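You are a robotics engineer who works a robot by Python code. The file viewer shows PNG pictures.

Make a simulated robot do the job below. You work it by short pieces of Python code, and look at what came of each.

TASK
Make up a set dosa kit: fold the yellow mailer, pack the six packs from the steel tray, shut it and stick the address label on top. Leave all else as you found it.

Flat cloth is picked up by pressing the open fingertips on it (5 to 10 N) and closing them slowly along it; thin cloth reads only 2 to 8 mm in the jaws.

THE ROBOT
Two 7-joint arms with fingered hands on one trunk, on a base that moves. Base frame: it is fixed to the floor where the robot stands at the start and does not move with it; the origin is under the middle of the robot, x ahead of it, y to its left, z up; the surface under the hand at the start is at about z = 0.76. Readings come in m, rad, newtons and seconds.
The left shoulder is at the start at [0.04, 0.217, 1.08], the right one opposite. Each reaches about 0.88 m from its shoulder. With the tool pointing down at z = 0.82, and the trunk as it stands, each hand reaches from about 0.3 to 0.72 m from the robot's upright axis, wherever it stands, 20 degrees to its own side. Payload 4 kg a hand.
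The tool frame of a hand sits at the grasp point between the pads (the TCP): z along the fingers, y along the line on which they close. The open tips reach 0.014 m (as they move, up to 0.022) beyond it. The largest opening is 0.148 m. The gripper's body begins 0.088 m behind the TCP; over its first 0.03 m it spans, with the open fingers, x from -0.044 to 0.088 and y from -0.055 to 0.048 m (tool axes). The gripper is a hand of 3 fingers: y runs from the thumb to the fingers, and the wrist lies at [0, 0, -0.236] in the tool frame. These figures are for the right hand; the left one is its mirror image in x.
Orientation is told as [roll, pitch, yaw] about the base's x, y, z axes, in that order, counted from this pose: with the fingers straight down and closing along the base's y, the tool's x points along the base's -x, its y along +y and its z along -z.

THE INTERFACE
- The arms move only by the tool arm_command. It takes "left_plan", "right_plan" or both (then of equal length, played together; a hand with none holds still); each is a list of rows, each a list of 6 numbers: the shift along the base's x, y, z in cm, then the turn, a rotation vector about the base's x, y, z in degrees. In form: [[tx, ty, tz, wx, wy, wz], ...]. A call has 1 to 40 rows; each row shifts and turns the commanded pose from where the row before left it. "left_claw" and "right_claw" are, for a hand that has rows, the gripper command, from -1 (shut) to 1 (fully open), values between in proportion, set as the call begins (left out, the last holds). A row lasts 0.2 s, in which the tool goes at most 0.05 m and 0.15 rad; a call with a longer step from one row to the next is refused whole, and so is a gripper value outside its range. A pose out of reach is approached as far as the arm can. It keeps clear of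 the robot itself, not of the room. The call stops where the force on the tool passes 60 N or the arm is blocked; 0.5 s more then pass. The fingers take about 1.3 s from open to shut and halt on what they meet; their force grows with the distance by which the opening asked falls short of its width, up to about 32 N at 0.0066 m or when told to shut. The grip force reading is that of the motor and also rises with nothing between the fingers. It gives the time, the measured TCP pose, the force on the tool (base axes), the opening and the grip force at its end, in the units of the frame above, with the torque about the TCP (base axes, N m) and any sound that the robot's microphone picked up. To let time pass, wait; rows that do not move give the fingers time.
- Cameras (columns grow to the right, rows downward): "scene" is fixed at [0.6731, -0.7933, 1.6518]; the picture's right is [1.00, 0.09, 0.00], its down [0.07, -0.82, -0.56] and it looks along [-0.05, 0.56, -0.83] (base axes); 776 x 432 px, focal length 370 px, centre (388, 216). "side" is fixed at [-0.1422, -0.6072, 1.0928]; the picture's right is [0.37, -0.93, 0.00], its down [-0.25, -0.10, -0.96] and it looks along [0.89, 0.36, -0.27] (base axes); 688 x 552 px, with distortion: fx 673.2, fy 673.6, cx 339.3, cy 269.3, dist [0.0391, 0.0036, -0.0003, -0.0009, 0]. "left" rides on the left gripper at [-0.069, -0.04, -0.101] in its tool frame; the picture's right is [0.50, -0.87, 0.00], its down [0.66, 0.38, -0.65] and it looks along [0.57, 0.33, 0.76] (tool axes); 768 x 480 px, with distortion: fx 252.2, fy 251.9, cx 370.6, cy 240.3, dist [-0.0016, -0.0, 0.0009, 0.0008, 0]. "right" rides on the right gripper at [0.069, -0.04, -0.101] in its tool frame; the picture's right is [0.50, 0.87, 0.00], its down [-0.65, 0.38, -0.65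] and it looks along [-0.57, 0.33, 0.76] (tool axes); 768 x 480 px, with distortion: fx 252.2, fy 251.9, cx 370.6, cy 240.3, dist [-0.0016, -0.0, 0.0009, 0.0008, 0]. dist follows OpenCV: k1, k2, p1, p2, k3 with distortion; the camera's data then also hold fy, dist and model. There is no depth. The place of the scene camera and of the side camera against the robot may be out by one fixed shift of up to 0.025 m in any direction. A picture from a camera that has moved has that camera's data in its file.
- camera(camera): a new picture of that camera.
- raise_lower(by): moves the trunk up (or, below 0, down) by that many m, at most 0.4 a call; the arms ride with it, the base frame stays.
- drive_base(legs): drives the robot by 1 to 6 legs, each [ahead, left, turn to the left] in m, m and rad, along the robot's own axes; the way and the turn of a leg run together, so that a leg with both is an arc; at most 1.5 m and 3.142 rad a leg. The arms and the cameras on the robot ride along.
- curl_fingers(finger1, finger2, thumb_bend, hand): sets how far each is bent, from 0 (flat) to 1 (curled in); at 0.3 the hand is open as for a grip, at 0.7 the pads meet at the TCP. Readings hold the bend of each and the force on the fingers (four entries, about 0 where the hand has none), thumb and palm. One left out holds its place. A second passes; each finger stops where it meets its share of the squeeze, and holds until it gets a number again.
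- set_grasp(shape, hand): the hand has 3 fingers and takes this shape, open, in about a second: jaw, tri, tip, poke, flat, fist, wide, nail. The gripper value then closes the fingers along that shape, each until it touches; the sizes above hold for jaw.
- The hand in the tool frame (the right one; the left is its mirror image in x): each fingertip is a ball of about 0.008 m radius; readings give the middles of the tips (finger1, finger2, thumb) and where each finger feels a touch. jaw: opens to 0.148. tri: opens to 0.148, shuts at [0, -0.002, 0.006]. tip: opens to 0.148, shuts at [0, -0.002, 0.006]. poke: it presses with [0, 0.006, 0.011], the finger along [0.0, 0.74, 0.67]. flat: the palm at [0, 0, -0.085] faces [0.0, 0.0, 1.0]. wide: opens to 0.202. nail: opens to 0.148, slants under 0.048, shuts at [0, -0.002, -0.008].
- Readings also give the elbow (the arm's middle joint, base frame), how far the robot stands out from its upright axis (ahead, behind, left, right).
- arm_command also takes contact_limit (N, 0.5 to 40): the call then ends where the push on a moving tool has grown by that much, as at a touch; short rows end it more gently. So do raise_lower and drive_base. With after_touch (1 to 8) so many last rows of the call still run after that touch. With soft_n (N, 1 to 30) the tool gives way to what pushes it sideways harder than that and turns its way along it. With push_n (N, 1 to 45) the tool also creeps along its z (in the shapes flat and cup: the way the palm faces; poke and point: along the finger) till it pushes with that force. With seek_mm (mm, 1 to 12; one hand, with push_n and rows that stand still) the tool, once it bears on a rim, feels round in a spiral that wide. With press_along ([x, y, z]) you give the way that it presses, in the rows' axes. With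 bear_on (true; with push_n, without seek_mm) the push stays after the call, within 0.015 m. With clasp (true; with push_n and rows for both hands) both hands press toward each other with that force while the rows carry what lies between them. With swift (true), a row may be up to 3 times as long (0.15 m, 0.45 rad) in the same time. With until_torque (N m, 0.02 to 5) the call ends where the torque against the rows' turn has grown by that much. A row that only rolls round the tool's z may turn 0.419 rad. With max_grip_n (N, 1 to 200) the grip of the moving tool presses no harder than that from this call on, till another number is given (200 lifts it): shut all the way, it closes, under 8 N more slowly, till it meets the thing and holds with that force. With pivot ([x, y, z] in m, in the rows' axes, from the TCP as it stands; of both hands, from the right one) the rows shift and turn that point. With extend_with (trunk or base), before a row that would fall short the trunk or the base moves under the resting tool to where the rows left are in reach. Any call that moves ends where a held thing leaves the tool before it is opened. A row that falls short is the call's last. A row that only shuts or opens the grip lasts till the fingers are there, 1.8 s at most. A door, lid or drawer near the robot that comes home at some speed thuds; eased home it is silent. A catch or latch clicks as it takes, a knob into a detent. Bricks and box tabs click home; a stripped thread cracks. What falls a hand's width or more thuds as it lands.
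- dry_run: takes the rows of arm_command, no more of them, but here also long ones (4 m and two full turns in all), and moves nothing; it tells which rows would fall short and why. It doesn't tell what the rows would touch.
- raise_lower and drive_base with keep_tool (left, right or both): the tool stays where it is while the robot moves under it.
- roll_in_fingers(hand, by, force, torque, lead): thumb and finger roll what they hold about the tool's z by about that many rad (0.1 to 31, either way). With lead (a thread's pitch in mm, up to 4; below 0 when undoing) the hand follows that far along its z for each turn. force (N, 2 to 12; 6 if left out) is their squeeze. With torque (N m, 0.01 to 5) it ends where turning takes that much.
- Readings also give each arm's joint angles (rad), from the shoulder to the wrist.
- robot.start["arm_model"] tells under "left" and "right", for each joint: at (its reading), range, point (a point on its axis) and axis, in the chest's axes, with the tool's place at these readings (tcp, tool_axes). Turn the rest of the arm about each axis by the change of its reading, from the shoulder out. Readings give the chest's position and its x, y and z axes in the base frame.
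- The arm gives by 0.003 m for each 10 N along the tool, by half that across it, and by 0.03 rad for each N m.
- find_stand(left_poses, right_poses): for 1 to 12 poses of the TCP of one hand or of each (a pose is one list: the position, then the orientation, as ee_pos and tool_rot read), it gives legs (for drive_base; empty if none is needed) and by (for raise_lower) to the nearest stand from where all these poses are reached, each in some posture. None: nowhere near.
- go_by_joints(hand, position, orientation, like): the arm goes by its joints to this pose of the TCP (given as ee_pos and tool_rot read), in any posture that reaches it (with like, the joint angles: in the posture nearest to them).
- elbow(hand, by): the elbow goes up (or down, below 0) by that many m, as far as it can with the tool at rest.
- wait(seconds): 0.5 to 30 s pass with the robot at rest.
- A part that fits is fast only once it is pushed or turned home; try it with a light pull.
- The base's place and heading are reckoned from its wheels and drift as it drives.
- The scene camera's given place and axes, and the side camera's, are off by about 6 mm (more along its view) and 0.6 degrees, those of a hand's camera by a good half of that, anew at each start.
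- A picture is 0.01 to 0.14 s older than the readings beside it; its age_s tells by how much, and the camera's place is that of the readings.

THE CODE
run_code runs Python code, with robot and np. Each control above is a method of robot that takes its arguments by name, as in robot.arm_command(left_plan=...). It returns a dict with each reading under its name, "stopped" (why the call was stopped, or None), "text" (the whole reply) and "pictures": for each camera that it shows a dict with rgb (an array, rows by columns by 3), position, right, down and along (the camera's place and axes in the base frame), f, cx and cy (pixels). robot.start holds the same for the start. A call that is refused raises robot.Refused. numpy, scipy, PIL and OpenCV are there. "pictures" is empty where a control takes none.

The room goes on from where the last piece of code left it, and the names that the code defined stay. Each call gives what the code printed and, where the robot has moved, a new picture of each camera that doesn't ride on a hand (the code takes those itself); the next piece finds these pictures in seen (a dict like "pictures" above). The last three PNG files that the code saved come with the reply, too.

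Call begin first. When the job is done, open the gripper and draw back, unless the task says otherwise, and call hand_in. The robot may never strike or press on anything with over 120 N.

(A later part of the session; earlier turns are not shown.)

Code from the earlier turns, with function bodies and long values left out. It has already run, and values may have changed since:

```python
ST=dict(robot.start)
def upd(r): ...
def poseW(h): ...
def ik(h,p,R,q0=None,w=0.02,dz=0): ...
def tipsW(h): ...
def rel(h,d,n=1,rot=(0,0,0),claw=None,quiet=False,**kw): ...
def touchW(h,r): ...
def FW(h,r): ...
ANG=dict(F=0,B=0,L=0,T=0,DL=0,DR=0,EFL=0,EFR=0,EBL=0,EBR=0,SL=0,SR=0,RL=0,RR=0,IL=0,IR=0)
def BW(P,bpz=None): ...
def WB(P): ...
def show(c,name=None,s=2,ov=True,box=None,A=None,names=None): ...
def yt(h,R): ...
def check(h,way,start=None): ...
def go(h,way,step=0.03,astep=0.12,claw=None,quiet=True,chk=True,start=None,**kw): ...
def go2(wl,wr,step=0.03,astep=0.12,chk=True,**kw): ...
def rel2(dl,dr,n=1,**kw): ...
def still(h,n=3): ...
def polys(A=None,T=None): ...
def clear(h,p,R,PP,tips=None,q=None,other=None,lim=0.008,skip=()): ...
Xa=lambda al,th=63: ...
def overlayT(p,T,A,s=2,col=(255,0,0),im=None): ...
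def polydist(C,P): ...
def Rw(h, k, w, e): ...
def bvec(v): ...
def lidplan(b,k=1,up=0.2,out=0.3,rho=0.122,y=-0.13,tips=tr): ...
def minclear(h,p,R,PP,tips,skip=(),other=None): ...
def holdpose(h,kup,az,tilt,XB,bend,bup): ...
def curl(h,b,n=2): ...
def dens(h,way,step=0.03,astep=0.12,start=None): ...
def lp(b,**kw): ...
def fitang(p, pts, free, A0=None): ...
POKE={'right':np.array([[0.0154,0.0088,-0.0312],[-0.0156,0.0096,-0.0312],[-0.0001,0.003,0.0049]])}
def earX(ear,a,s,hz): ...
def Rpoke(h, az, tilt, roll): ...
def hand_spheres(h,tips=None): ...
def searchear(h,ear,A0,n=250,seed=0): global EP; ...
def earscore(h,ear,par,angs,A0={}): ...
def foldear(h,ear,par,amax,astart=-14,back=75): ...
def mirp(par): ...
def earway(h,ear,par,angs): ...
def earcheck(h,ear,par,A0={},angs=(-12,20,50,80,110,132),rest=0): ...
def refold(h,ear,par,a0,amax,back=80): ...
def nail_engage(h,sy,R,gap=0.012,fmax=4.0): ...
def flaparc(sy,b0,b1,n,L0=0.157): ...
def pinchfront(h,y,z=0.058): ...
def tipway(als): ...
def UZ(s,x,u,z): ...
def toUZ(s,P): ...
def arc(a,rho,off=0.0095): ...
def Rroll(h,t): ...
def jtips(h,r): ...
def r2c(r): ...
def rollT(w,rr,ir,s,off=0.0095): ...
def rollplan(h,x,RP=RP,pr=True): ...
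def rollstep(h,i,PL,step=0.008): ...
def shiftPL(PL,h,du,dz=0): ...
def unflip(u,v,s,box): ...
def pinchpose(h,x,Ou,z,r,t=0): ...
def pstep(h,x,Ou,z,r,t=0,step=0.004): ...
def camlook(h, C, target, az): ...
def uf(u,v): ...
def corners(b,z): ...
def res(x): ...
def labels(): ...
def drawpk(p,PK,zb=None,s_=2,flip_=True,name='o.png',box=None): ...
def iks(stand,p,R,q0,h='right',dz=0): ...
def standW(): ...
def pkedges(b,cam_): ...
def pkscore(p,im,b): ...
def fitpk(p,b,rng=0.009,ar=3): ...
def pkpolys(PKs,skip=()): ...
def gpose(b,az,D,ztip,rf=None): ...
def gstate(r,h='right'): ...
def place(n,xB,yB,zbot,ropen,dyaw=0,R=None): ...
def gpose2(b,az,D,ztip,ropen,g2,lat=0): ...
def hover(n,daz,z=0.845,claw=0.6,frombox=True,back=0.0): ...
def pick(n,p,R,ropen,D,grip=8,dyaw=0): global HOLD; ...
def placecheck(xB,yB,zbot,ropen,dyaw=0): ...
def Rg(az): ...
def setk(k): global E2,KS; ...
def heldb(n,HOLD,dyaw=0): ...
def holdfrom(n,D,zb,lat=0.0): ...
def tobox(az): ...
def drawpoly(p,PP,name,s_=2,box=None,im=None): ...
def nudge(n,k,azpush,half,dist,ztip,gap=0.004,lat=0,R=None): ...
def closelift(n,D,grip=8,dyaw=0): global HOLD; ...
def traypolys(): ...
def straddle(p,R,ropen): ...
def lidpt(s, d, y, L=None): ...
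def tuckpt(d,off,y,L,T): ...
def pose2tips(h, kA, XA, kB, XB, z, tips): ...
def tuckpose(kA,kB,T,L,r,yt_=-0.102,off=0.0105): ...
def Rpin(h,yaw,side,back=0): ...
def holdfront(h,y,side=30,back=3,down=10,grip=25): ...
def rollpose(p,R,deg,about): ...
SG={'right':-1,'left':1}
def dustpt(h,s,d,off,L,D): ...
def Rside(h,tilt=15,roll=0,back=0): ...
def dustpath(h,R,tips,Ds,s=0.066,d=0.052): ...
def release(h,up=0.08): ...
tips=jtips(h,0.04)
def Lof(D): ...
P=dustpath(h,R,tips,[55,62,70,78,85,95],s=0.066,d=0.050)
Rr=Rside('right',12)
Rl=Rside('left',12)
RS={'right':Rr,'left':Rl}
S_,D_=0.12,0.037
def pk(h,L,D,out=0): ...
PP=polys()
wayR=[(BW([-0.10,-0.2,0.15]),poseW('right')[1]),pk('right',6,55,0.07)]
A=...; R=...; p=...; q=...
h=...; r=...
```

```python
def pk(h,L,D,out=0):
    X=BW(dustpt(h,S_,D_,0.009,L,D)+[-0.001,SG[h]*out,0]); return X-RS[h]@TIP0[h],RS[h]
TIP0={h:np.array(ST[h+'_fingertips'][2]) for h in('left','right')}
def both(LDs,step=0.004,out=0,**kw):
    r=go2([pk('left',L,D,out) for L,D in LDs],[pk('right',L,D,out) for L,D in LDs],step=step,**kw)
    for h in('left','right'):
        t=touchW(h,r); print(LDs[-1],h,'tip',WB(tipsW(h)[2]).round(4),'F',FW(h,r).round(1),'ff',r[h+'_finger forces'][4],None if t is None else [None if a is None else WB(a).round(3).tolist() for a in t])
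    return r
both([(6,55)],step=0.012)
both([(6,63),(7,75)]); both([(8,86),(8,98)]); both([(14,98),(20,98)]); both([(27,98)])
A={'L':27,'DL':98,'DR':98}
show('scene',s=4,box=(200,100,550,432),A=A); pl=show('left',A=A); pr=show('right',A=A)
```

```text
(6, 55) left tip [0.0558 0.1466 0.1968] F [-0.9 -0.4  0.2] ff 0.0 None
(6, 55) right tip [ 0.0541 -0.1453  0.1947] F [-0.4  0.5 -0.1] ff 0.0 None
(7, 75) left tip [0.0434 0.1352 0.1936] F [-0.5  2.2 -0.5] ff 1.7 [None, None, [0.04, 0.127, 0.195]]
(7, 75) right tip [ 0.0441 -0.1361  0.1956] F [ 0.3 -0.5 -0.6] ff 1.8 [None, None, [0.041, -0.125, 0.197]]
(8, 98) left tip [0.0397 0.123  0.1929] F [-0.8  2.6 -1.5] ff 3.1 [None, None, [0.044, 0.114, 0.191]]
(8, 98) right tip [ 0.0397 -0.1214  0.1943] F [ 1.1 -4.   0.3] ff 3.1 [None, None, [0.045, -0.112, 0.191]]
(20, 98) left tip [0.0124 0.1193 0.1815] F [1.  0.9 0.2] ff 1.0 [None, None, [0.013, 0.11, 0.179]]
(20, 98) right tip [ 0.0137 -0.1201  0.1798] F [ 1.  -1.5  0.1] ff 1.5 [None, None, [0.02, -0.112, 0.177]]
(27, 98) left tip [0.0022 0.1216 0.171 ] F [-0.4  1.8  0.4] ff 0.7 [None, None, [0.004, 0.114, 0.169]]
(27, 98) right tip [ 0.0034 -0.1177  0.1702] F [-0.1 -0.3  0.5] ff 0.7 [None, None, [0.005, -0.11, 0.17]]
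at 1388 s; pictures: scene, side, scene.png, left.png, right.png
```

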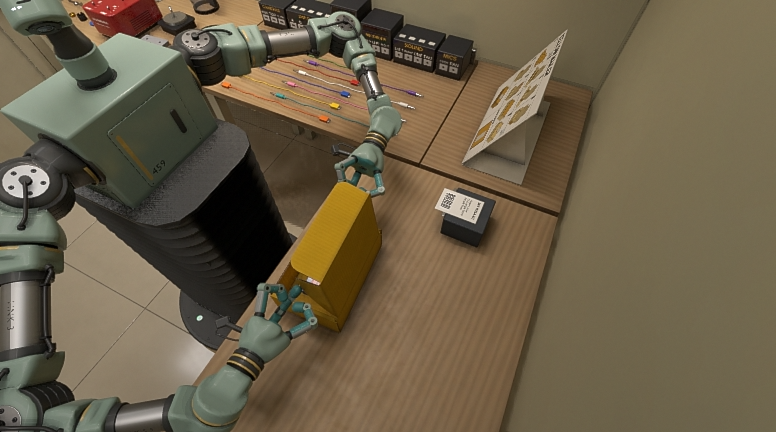

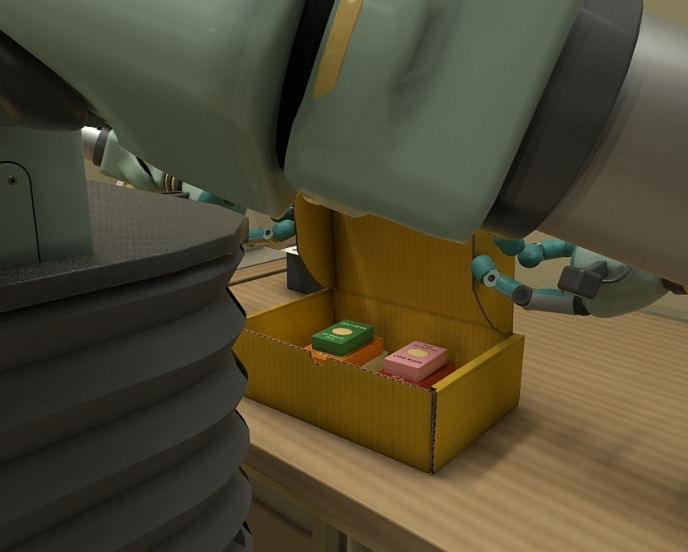

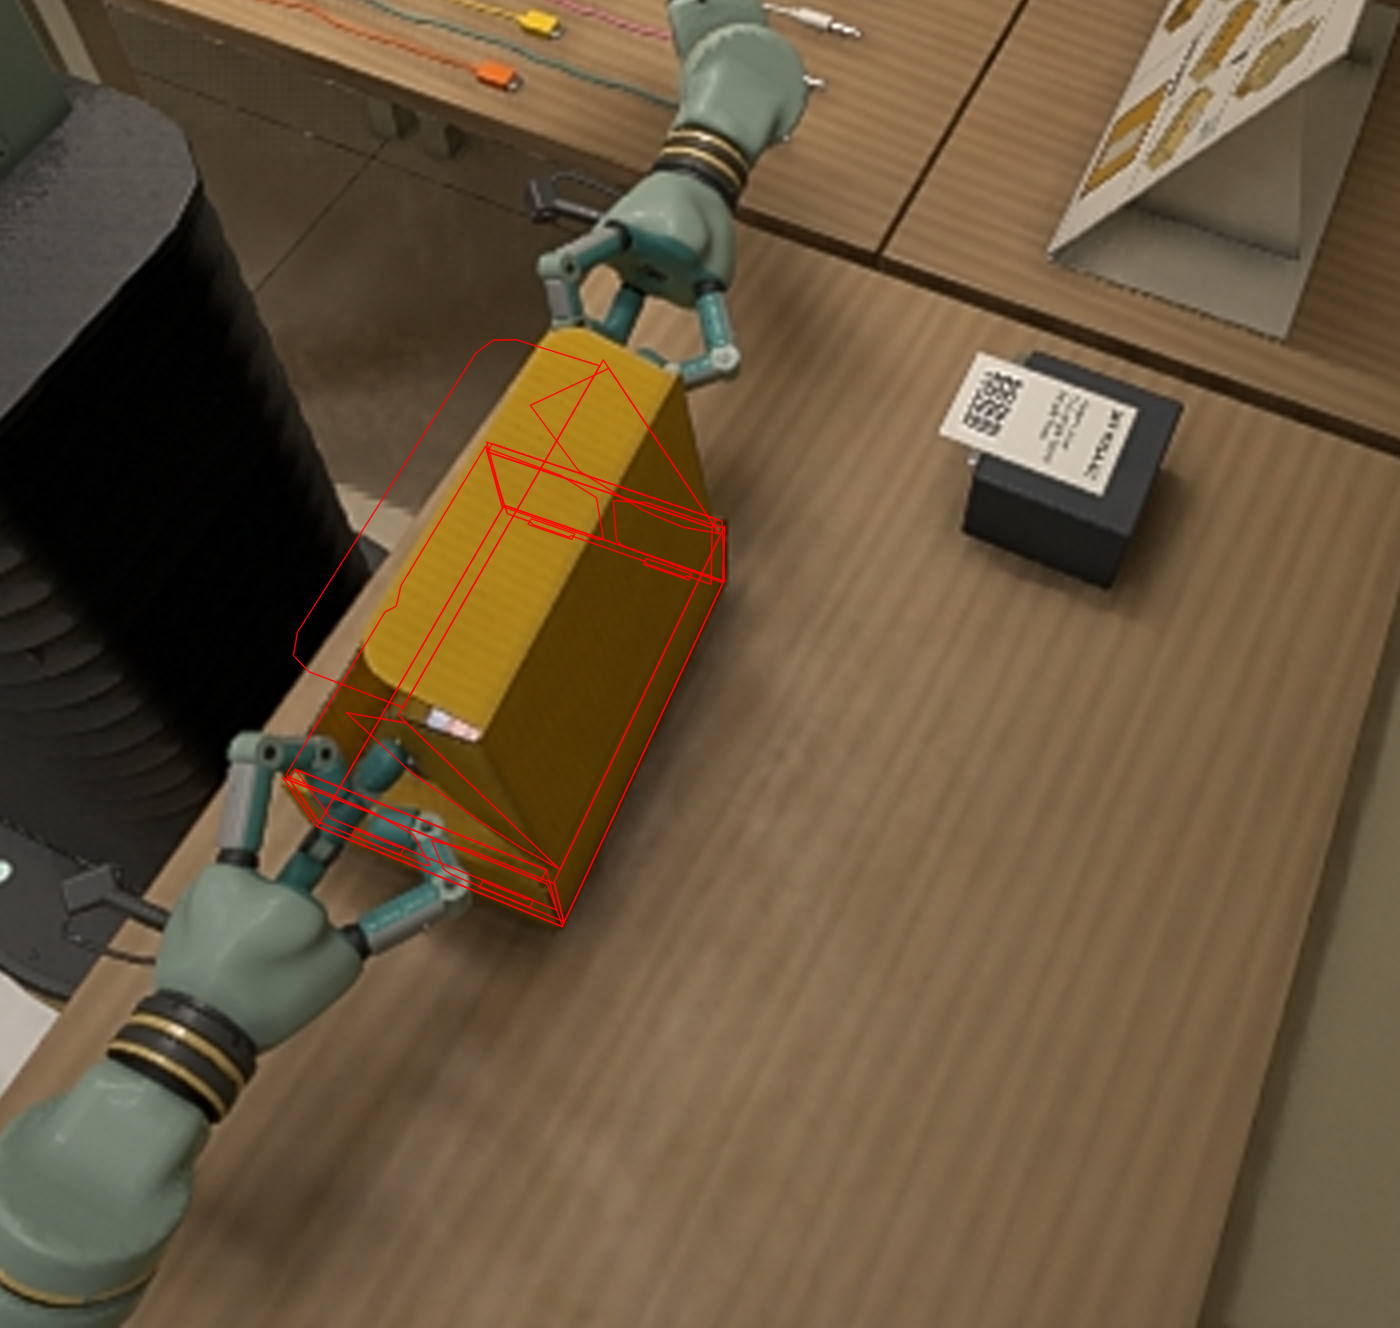

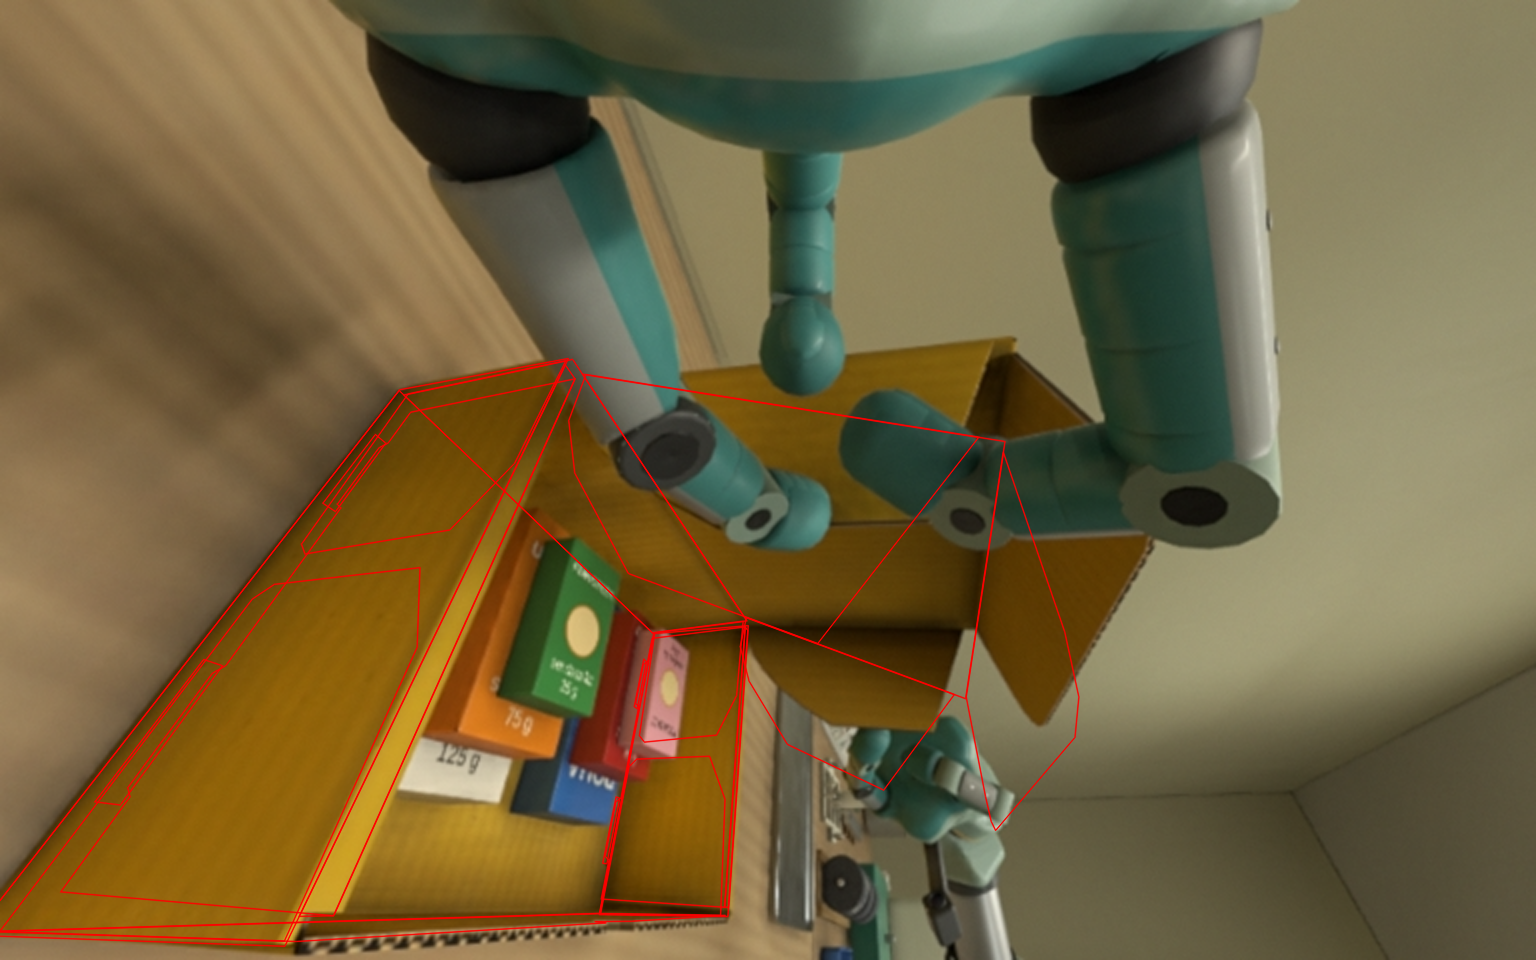

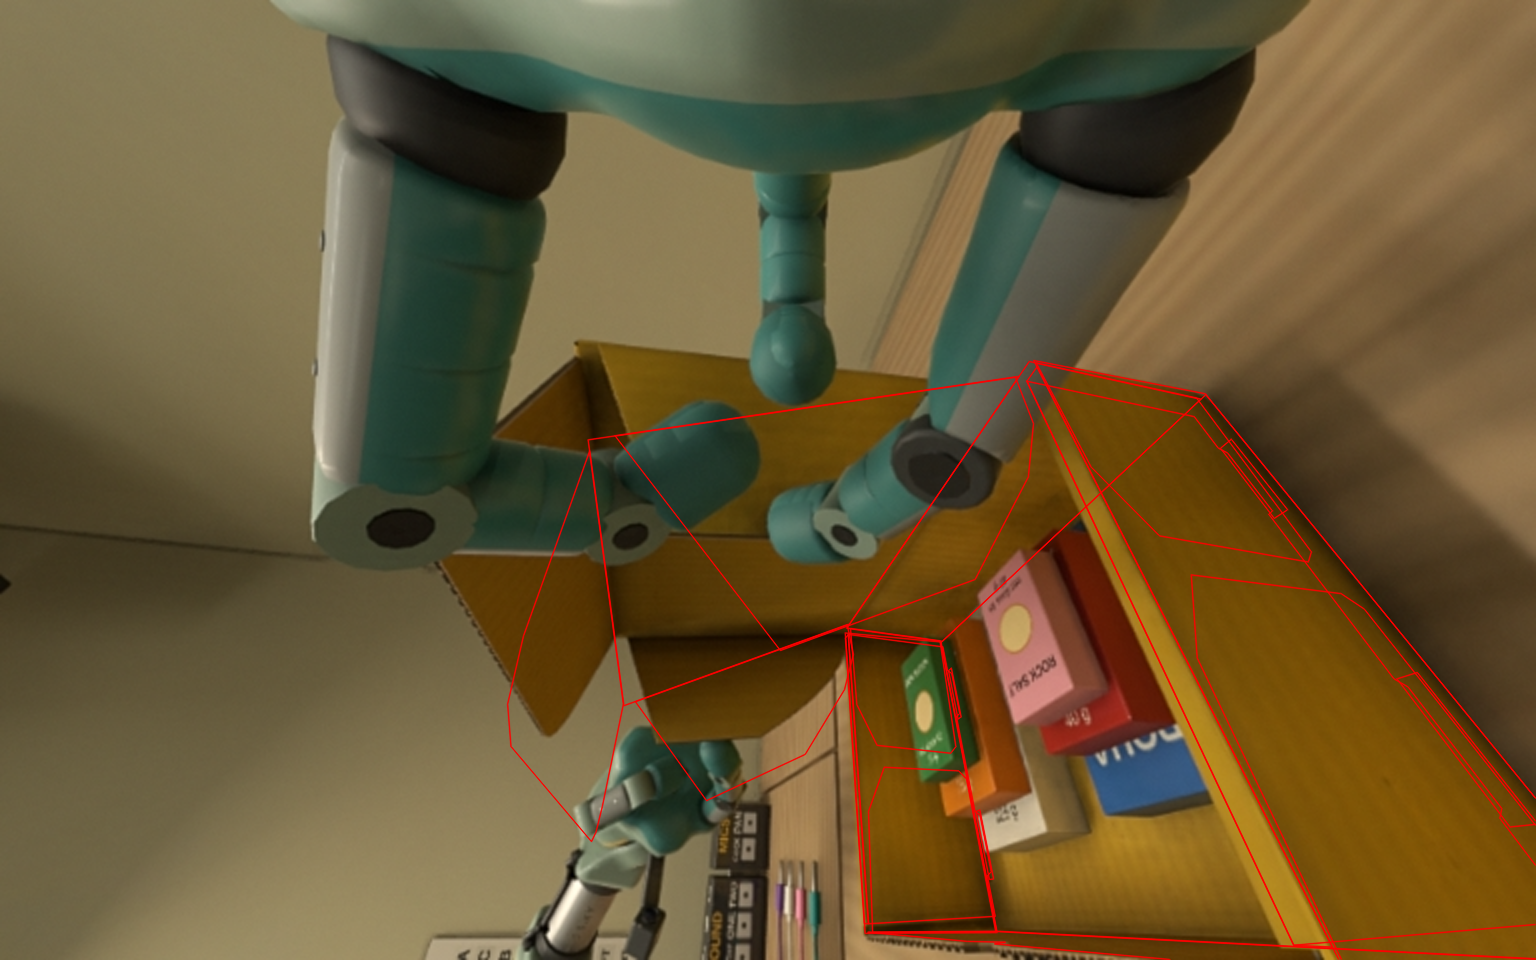

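```python
r=rel2(bvec([0.004,0.03,0]),bvec([0.004,-0.03,0]),n=6); r=rel2(bvec([0.02,0.05,0.0]),bvec([0.02,-0.05,0.0]),n=4)
A={'L':9,'DL':75,'DR':75}
show('scene',s=4,box=(200,100,550,432),A=A); pl=show('left',A=A); pr=show('right',A=A)
```

```text
at 1391 s; pictures: scene, side, scene.png, left.png, right.png
```

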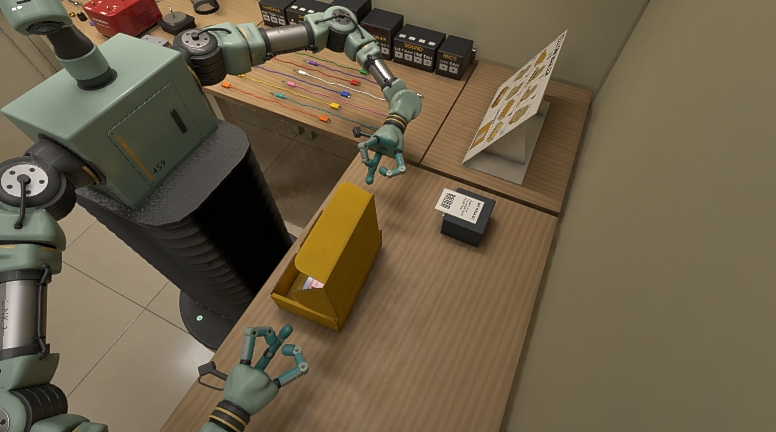

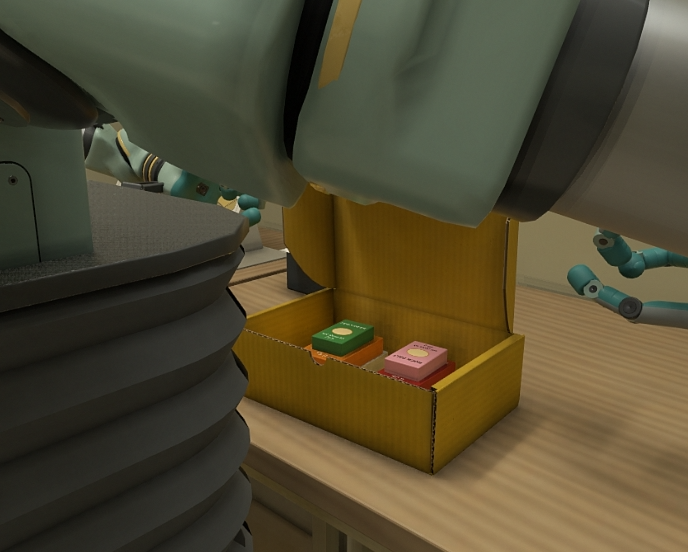

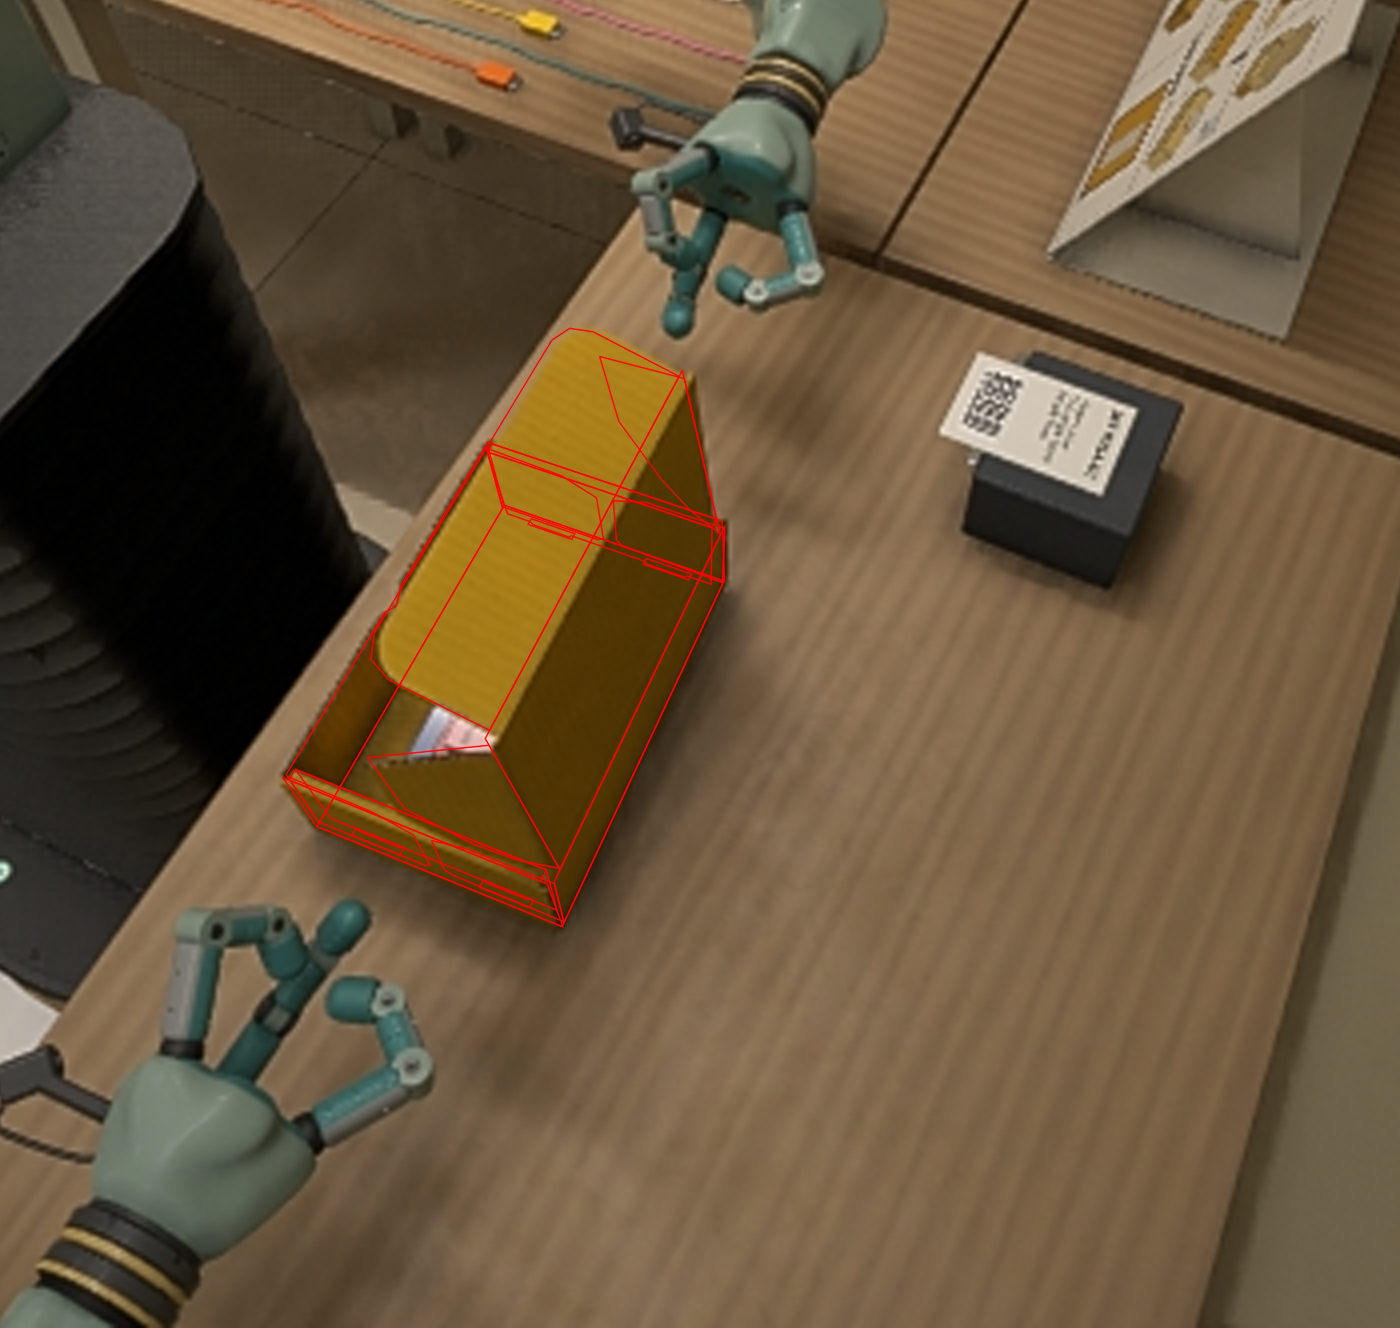

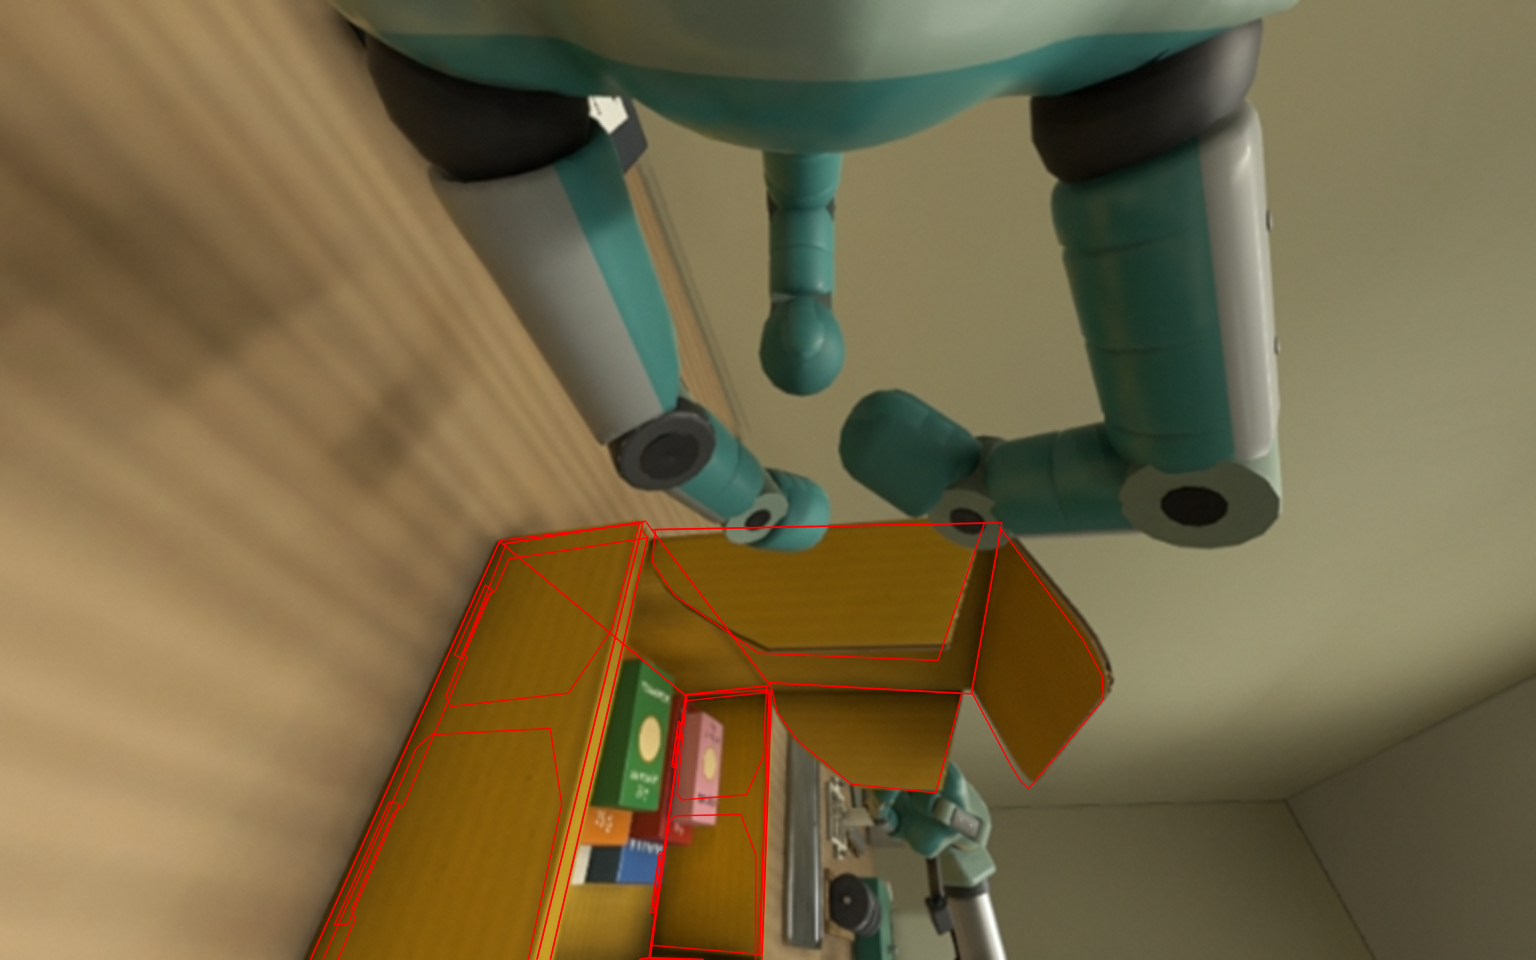

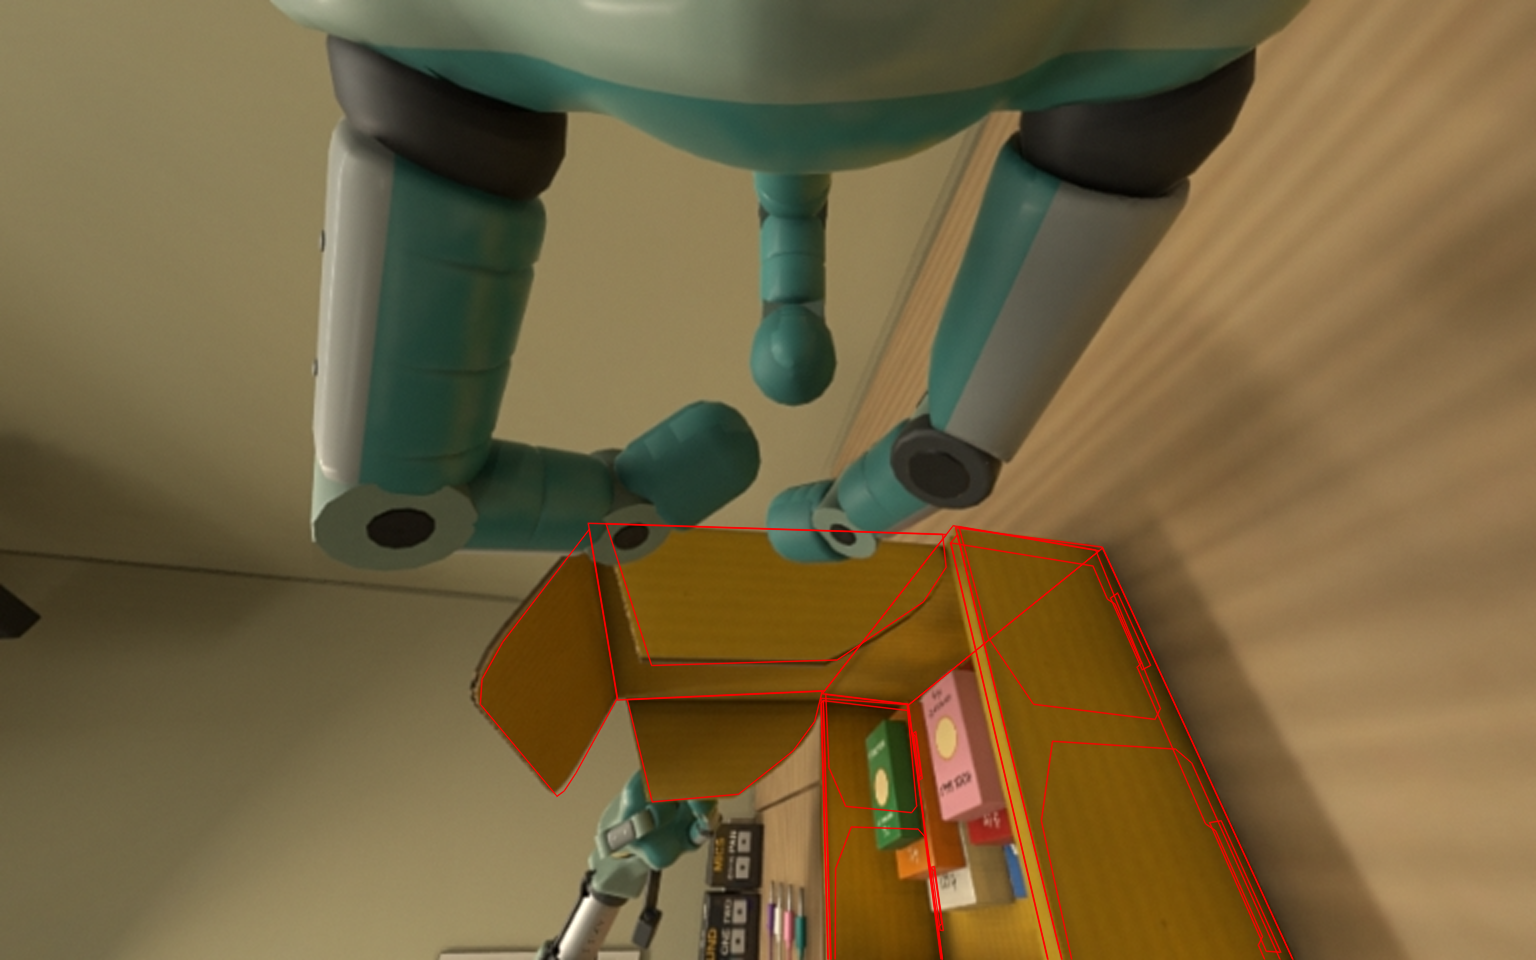

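```python
ANG.update(L=7,DL=71,DR=73,T=66)
FS,FD,FY=0.105,0.047,0.1245
GS,GY=0.146,0.100
XF=lambda h,L,dy=0: lidpt(FS,FD,SG[h]*(FY+dy),L)+[-0.001,0,0]
XG=lambda h,L,dy=0,off=0: lidpt(GS,-0.0095-off,SG[h]*(GY+dy),L)+[-0.001,0,0]
rJ=np.linalg.norm(XF('left',0)-XG('left',0))/np.sqrt(3); print(rJ)
def fg(h,L,dy=0,off=0,tips=None):
    tips=jtips(h,rJ) if tips is None else tips
    a=BW(XF(h,L,dy)); b=BW(XG(h,L,dy)); e=(b-a)/np.linalg.norm(b-a); z=bvec([0,-SG[h],0]); z=z-e*(z@e)
    p,R=pose2tips(h,2,a,1,b,z,tips)
    return p+bvec(lidpt(0.1,-off,0,L)-lidpt(0.1,0,0,L)),R
for h in ('right','left'):
    q=None
    for L,dy,off,D in [(7,0.09,0.012,72),(7,0.04,0.012,72),(7,0.025,0.012,72),(7,0.015,0.008,76),(7,0,0.002,93),(25,0,0,93),(45,0,0,93),(55,0,0,93),(60,0,0,93),(64,0,0,93)]:
        p,R=fg(h,L,dy,off); q,e1,e2=ik(h,p,R,q); A={'L':L,'DL':D,'DR':D}
        print(h,L,dy,WB(p).round(3),round(yt(h,R)[0]),q.round(2),round(e1,4),clear(h,p,R,polys(A),jtips(h,rJ),q,lim=0.010))
```

```text
0.04271416626834708
right 7 0.09 [ 0.058 -0.208  0.22 ] -3 [ 1.31  0.69 -1.35  0.8  -1.2   2.19  1.02] 0.0 
right 7 0.04 [ 0.058 -0.158  0.22 ] -3 [ 1.26  0.68 -1.28  0.96 -1.11  1.97  1.23] 0.0 
right 7 0.025 [ 0.058 -0.143  0.22 ] -3 [ 1.25  0.67 -1.27  1.   -1.09  1.91  1.28] 0.0 
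right 7 0.015 [ 0.054 -0.133  0.219] -3 [ 1.24  0.67 -1.25  1.05 -1.08  1.85  1.33] 0.0 f2tip/DR 3, f0tip/T 7, f2dist/DR 7, f1tip/L 8, f1tip/DR 8
right 7 0 [ 0.048 -0.118  0.219] -3 [ 1.22  0.68 -1.24  1.12 -1.06  1.78  1.39] 0.0 f0dist/T 0, f2tip/DR 0, f0tip/T 1, f1tip/L 2, f1dist/L 4, f2dist/DR 5, f1dist/DR 10
right 25 0 [ 0.004 -0.118  0.199] 11 [ 1.1   0.83 -1.15  1.47 -1.06  1.5   1.32] 0.0 f1tip/L 0, f2tip/DR 0, f0dist/T 1, f0tip/T 2, f1dist/L 3, f2dist/DR 5, f1dist/DR 9
right 45 0 [-0.032 -0.118  0.164] 26 [ 0.93  0.95 -1.07  1.72 -1.08  1.24  1.12] 0.0 f1tip/L 0, f0dist/T 0, f2tip/DR 0, f0tip/T 1, f1dist/L 3, f2dist/DR 5, f1dist/DR 9
right 55 0 [-0.045 -0.118  0.142] 33 [ 0.83  0.99 -1.04  1.8  -1.1   1.12  0.99] 0.0 f1tip/L 0, f0dist/T 0, f2tip/DR 0, f0tip/T 1, f1dist/L 3, f2dist/DR 5, f1dist/DR 9
right 60 0 [-0.05  -0.118  0.13 ] 36 [ 0.78  1.   -1.03  1.82 -1.1   1.06  0.91] 0.0 f1tip/L 0, f0dist/T 0, f2tip/DR 0, f0tip/T 1, f1dist/L 3, f2dist/DR 5, f2dist/RR 7
right 64 0 [-0.054 -0.118  0.12 ] 39 [ 0.74  1.01 -1.01  1.84 -1.1   1.02  0.84] 0.0 f2dist/RR -1, f2dist/SR -1, f2tip/RR -1, f2tip/SR 0, f1tip/L 0, f0dist/T 0, f2tip/IR 0
left 7 0.09 [0.058 0.208 0.22 ] 190 [ 1.47  0.86 -1.76  1.13 -0.68  1.75  1.15] 0.0 
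left 7 0.04 [0.058 0.158 0.22 ] 190 [ 1.46  0.81 -1.74  1.23 -0.61  1.57  1.26] 0.0 
left 7 0.025 [0.058 0.143 0.22 ] 190 [ 1.46  0.79 -1.74  1.25 -0.59  1.52  1.29] 0.0 
left 7 0.015 [0.054 0.133 0.219] 190 [ 1.46  0.79 -1.74  1.28 -0.58  1.48  1.31] 0.0 f2tip/DL 3, f0tip/T 7, f2dist/DL 7, f1tip/L 8, f1tip/DL 8
left 7 0 [0.048 0.118 0.219] 190 [ 1.46  0.79 -1.73  1.33 -0.56  1.41  1.35] 0.0 f0dist/T 0, f2tip/DL 0, f0tip/T 1, f1tip/L 2, f1dist/L 4, f2dist/DL 5, f1dist/DL 10
left 25 0 [0.004 0.118 0.199] 176 [ 1.41  0.93 -1.69  1.64 -0.6   1.1   1.24] 0.0 f1tip/L 0, f2tip/DL 0, f0dist/T 1, f0tip/T 2, f1dist/L 3, f2dist/DL 5, f1dist/DL 9
left 45 0 [-0.032  0.118  0.164] 162 [ 1.29  1.04 -1.64  1.87 -0.66  0.81  1.05] 0.0 f1tip/L 0, f0dist/T 0, f2tip/DL 0, f0tip/T 1, f1dist/L 3, f2dist/DL 5, f1dist/DL 9
left 55 0 [-0.045  0.118  0.142] 155 [ 1.2   1.08 -1.61  1.95 -0.69  0.68  0.91] 0.0 f1tip/L 0, f0dist/T 0, f2tip/DL 0, f0tip/T 1, f1dist/L 3, f2dist/DL 5, f1dist/DL 9
left 60 0 [-0.05   0.118  0.13 ] 151 [ 1.15  1.09 -1.59  1.97 -0.69  0.63  0.83] 0.0 f1tip/L 0, f0dist/T 0, f2tip/DL 0, f0tip/T 1, f1dist/L 3, f2dist/DL 5, f2dist/SL 7
left 64 0 [-0.054  0.118  0.12 ] 148 [ 1.1   1.1  -1.57  1.99 -0.7   0.59  0.76] 0.0 f2dist/RL -1, f2dist/SL -1, f2tip/RL -1, f2tip/SL 0, f1tip/L 0, f0dist/T 0, f2tip/IL 0
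at 1391 s; pictures: none, as the robot has not moved
```

```python
FS,FD,FY=0.106,0.045,0.1250
GS,GY=0.130,0.102
rJ=np.linalg.norm(XF('left',0)-XG('left',0))/np.sqrt(3); print(rJ)
for h in ('right','left'):
    q=None
    for L,dy,off,D in [(7,0.025,0.008,72),(7,0.015,0.006,76),(7,0,0.002,93),(45,0,0,93),(60,0,0,93),(62,0,0,93)]:
        p,R=fg(h,L,dy,off); q,e1,e2=ik(h,p,R,q); A={'L':L,'DL':D,'DR':D}
        print(h,L,dy,WB(p).round(3),round(yt(h,R)[0]),q.round(2),round(e1,4),clear(h,p,R,polys(A),jtips(h,rJ),q,lim=0.010))
r=rel2(bvec([0.0,0.02,0.02]),bvec([0.0,-0.02,0.02]),n=2)
for h in ('left','right'):
    upd(robot.set_grasp(shape='jaw',hand=h)); r=rel(h,[0,0,0],n=1,claw=r2c(rJ),max_grip_n=200,quiet=True); r=still(h,4); gstate(r,h)
r=go2([fg('left',7,0.08,0.008)],[fg('right',7,0.08,0.008)],step=0.02)
r=go2([fg('left',7,0.028,0.008)],[fg('right',7,0.028,0.008)],step=0.008)
for h in ('left','right'): gstate(r,h); print(WB(tipsW(h)).round(4).tolist())
show('scene',s=4,box=(200,100,550,432)); pl=show('left'); pr=show('right')
```

```text
0.036856704500900075
right 7 0.025 [ 0.061 -0.144  0.212] -11 [ 1.28  0.58 -1.34  0.82 -1.13  2.11  1.28] 0.0 
right 7 0.015 [ 0.059 -0.134  0.211] -11 [ 1.27  0.59 -1.32  0.86 -1.11  2.06  1.33] 0.0 f2tip/DR 3, f1tip/L 6, f1tip/DR 6, f2dist/DR 8, f1dist/DR 9, f1dist/L 9, f0tip/T 9
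right 7 0 [ 0.055 -0.119  0.211] -11 [ 1.25  0.59 -1.3   0.93 -1.09  1.98  1.41] 0.0 f0dist/T 0, f2tip/DR 1, f1tip/L 2, f0tip/T 3, f1dist/L 5, f2dist/DR 5, f1dist/DR 10
right 45 0 [-0.022 -0.119  0.162] 17 [ 0.99  0.89 -1.11  1.6  -1.11  1.39  1.24] 0.0 f1tip/L 0, f0dist/T 0, f2tip/DR 1, f0tip/T 3, f1dist/L 3, f2dist/DR 5, f1dist/DR 8
right 60 0 [-0.04  -0.119  0.131] 28 [ 0.86  0.95 -1.06  1.73 -1.14  1.21  1.07] 0.0 f1tip/L 0, f0dist/T 0, f2tip/DR 1, f0tip/T 3, f1dist/L 4, f2dist/DR 5, f2dist/RR 8
right 62 0 [-0.042 -0.119  0.126] 29 [ 0.84  0.96 -1.06  1.74 -1.14  1.18  1.04] 0.0 f1tip/L 0, f0dist/T 0, f2tip/DR 1, f0tip/T 3, f1dist/L 4, f2dist/RR 4, f2dist/SR 4
left 7 0.025 [0.061 0.144 0.212] 198 [ 1.45  0.72 -1.78  1.11 -0.61  1.7   1.35] 0.0 
left 7 0.015 [0.059 0.134 0.211] 198 [ 1.44  0.72 -1.78  1.13 -0.59  1.66  1.38] 0.0 f2tip/DL 3, f1tip/L 6, f1tip/DL 6, f2dist/DL 8, f1dist/L 9, f1dist/DL 9, f0tip/T 9
left 7 0 [0.055 0.119 0.211] 198 [ 1.44  0.71 -1.77  1.18 -0.57  1.6   1.41] 0.0 f0dist/T 0, f2tip/DL 1, f1tip/L 2, f0tip/T 3, f1dist/L 5, f2dist/DL 5, f1dist/DL 10
left 45 0 [-0.022  0.119  0.162] 170 [ 1.33  0.99 -1.67  1.76 -0.67  0.97  1.17] 0.0 f1tip/L 0, f0dist/T 0, f2tip/DL 1, f0tip/T 3, f1dist/L 3, f2dist/DL 5, f1dist/DL 8
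left 60 0 [-0.04   0.119  0.131] 160 [ 1.22  1.04 -1.63  1.88 -0.71  0.77  1.01] 0.0 f1tip/L 0, f0dist/T 0, f2tip/DL 1, f0tip/T 3, f1dist/L 4, f2dist/DL 5, f2dist/SL 8
left 62 0 [-0.042  0.119  0.126] 158 [ 1.2   1.05 -1.63  1.89 -0.72  0.74  0.98] 0.0 f1tip/L 0, f0dist/T 0, f2tip/DL 1, f0tip/T 3, f1dist/L 4, f2dist/RL 4, f2dist/SL 4
r [0.0366 0.0365 0.0367] z [0.0063 0.0047 0.0069] ff [0.0, 0.0, 0.1, 0.0, 0.1, 0.1] w 0.0574 F [0.  0.3 0.2] 
r [0.0376 0.038  0.0373] z [0.0066 0.0067 0.0048] ff [0.1, 0.0, 0.1, 0.0, 0.0, 0.0] w 0.0575 F [-0.  0.  0.] 
r [0.0366 0.0365 0.0367] z [0.0063 0.0047 0.0069] ff [0.0, 0.0, 0.0, 0.1, 0.0, 0.0] w 0.0574 F [-1.2 -0.2  0.8] 
[[0.0457, 0.1406, 0.2424], [0.0979, 0.1307, 0.208], [0.0455, 0.1514, 0.1797]]
r [0.0376 0.038  0.0373] z [0.0066 0.0067 0.0048] ff [0.1, 0.0, 0.0, 0.1, 0.0, 0.0] w 0.0575 F [ 0.  -0.6  0.8] 
[[0.0398, -0.1417, 0.2439], [0.0931, -0.1297, 0.2087], [0.0403, -0.1549, 0.1798]]
at 1406 s; pictures: scene, side, scene.png, left.png, right.png
```

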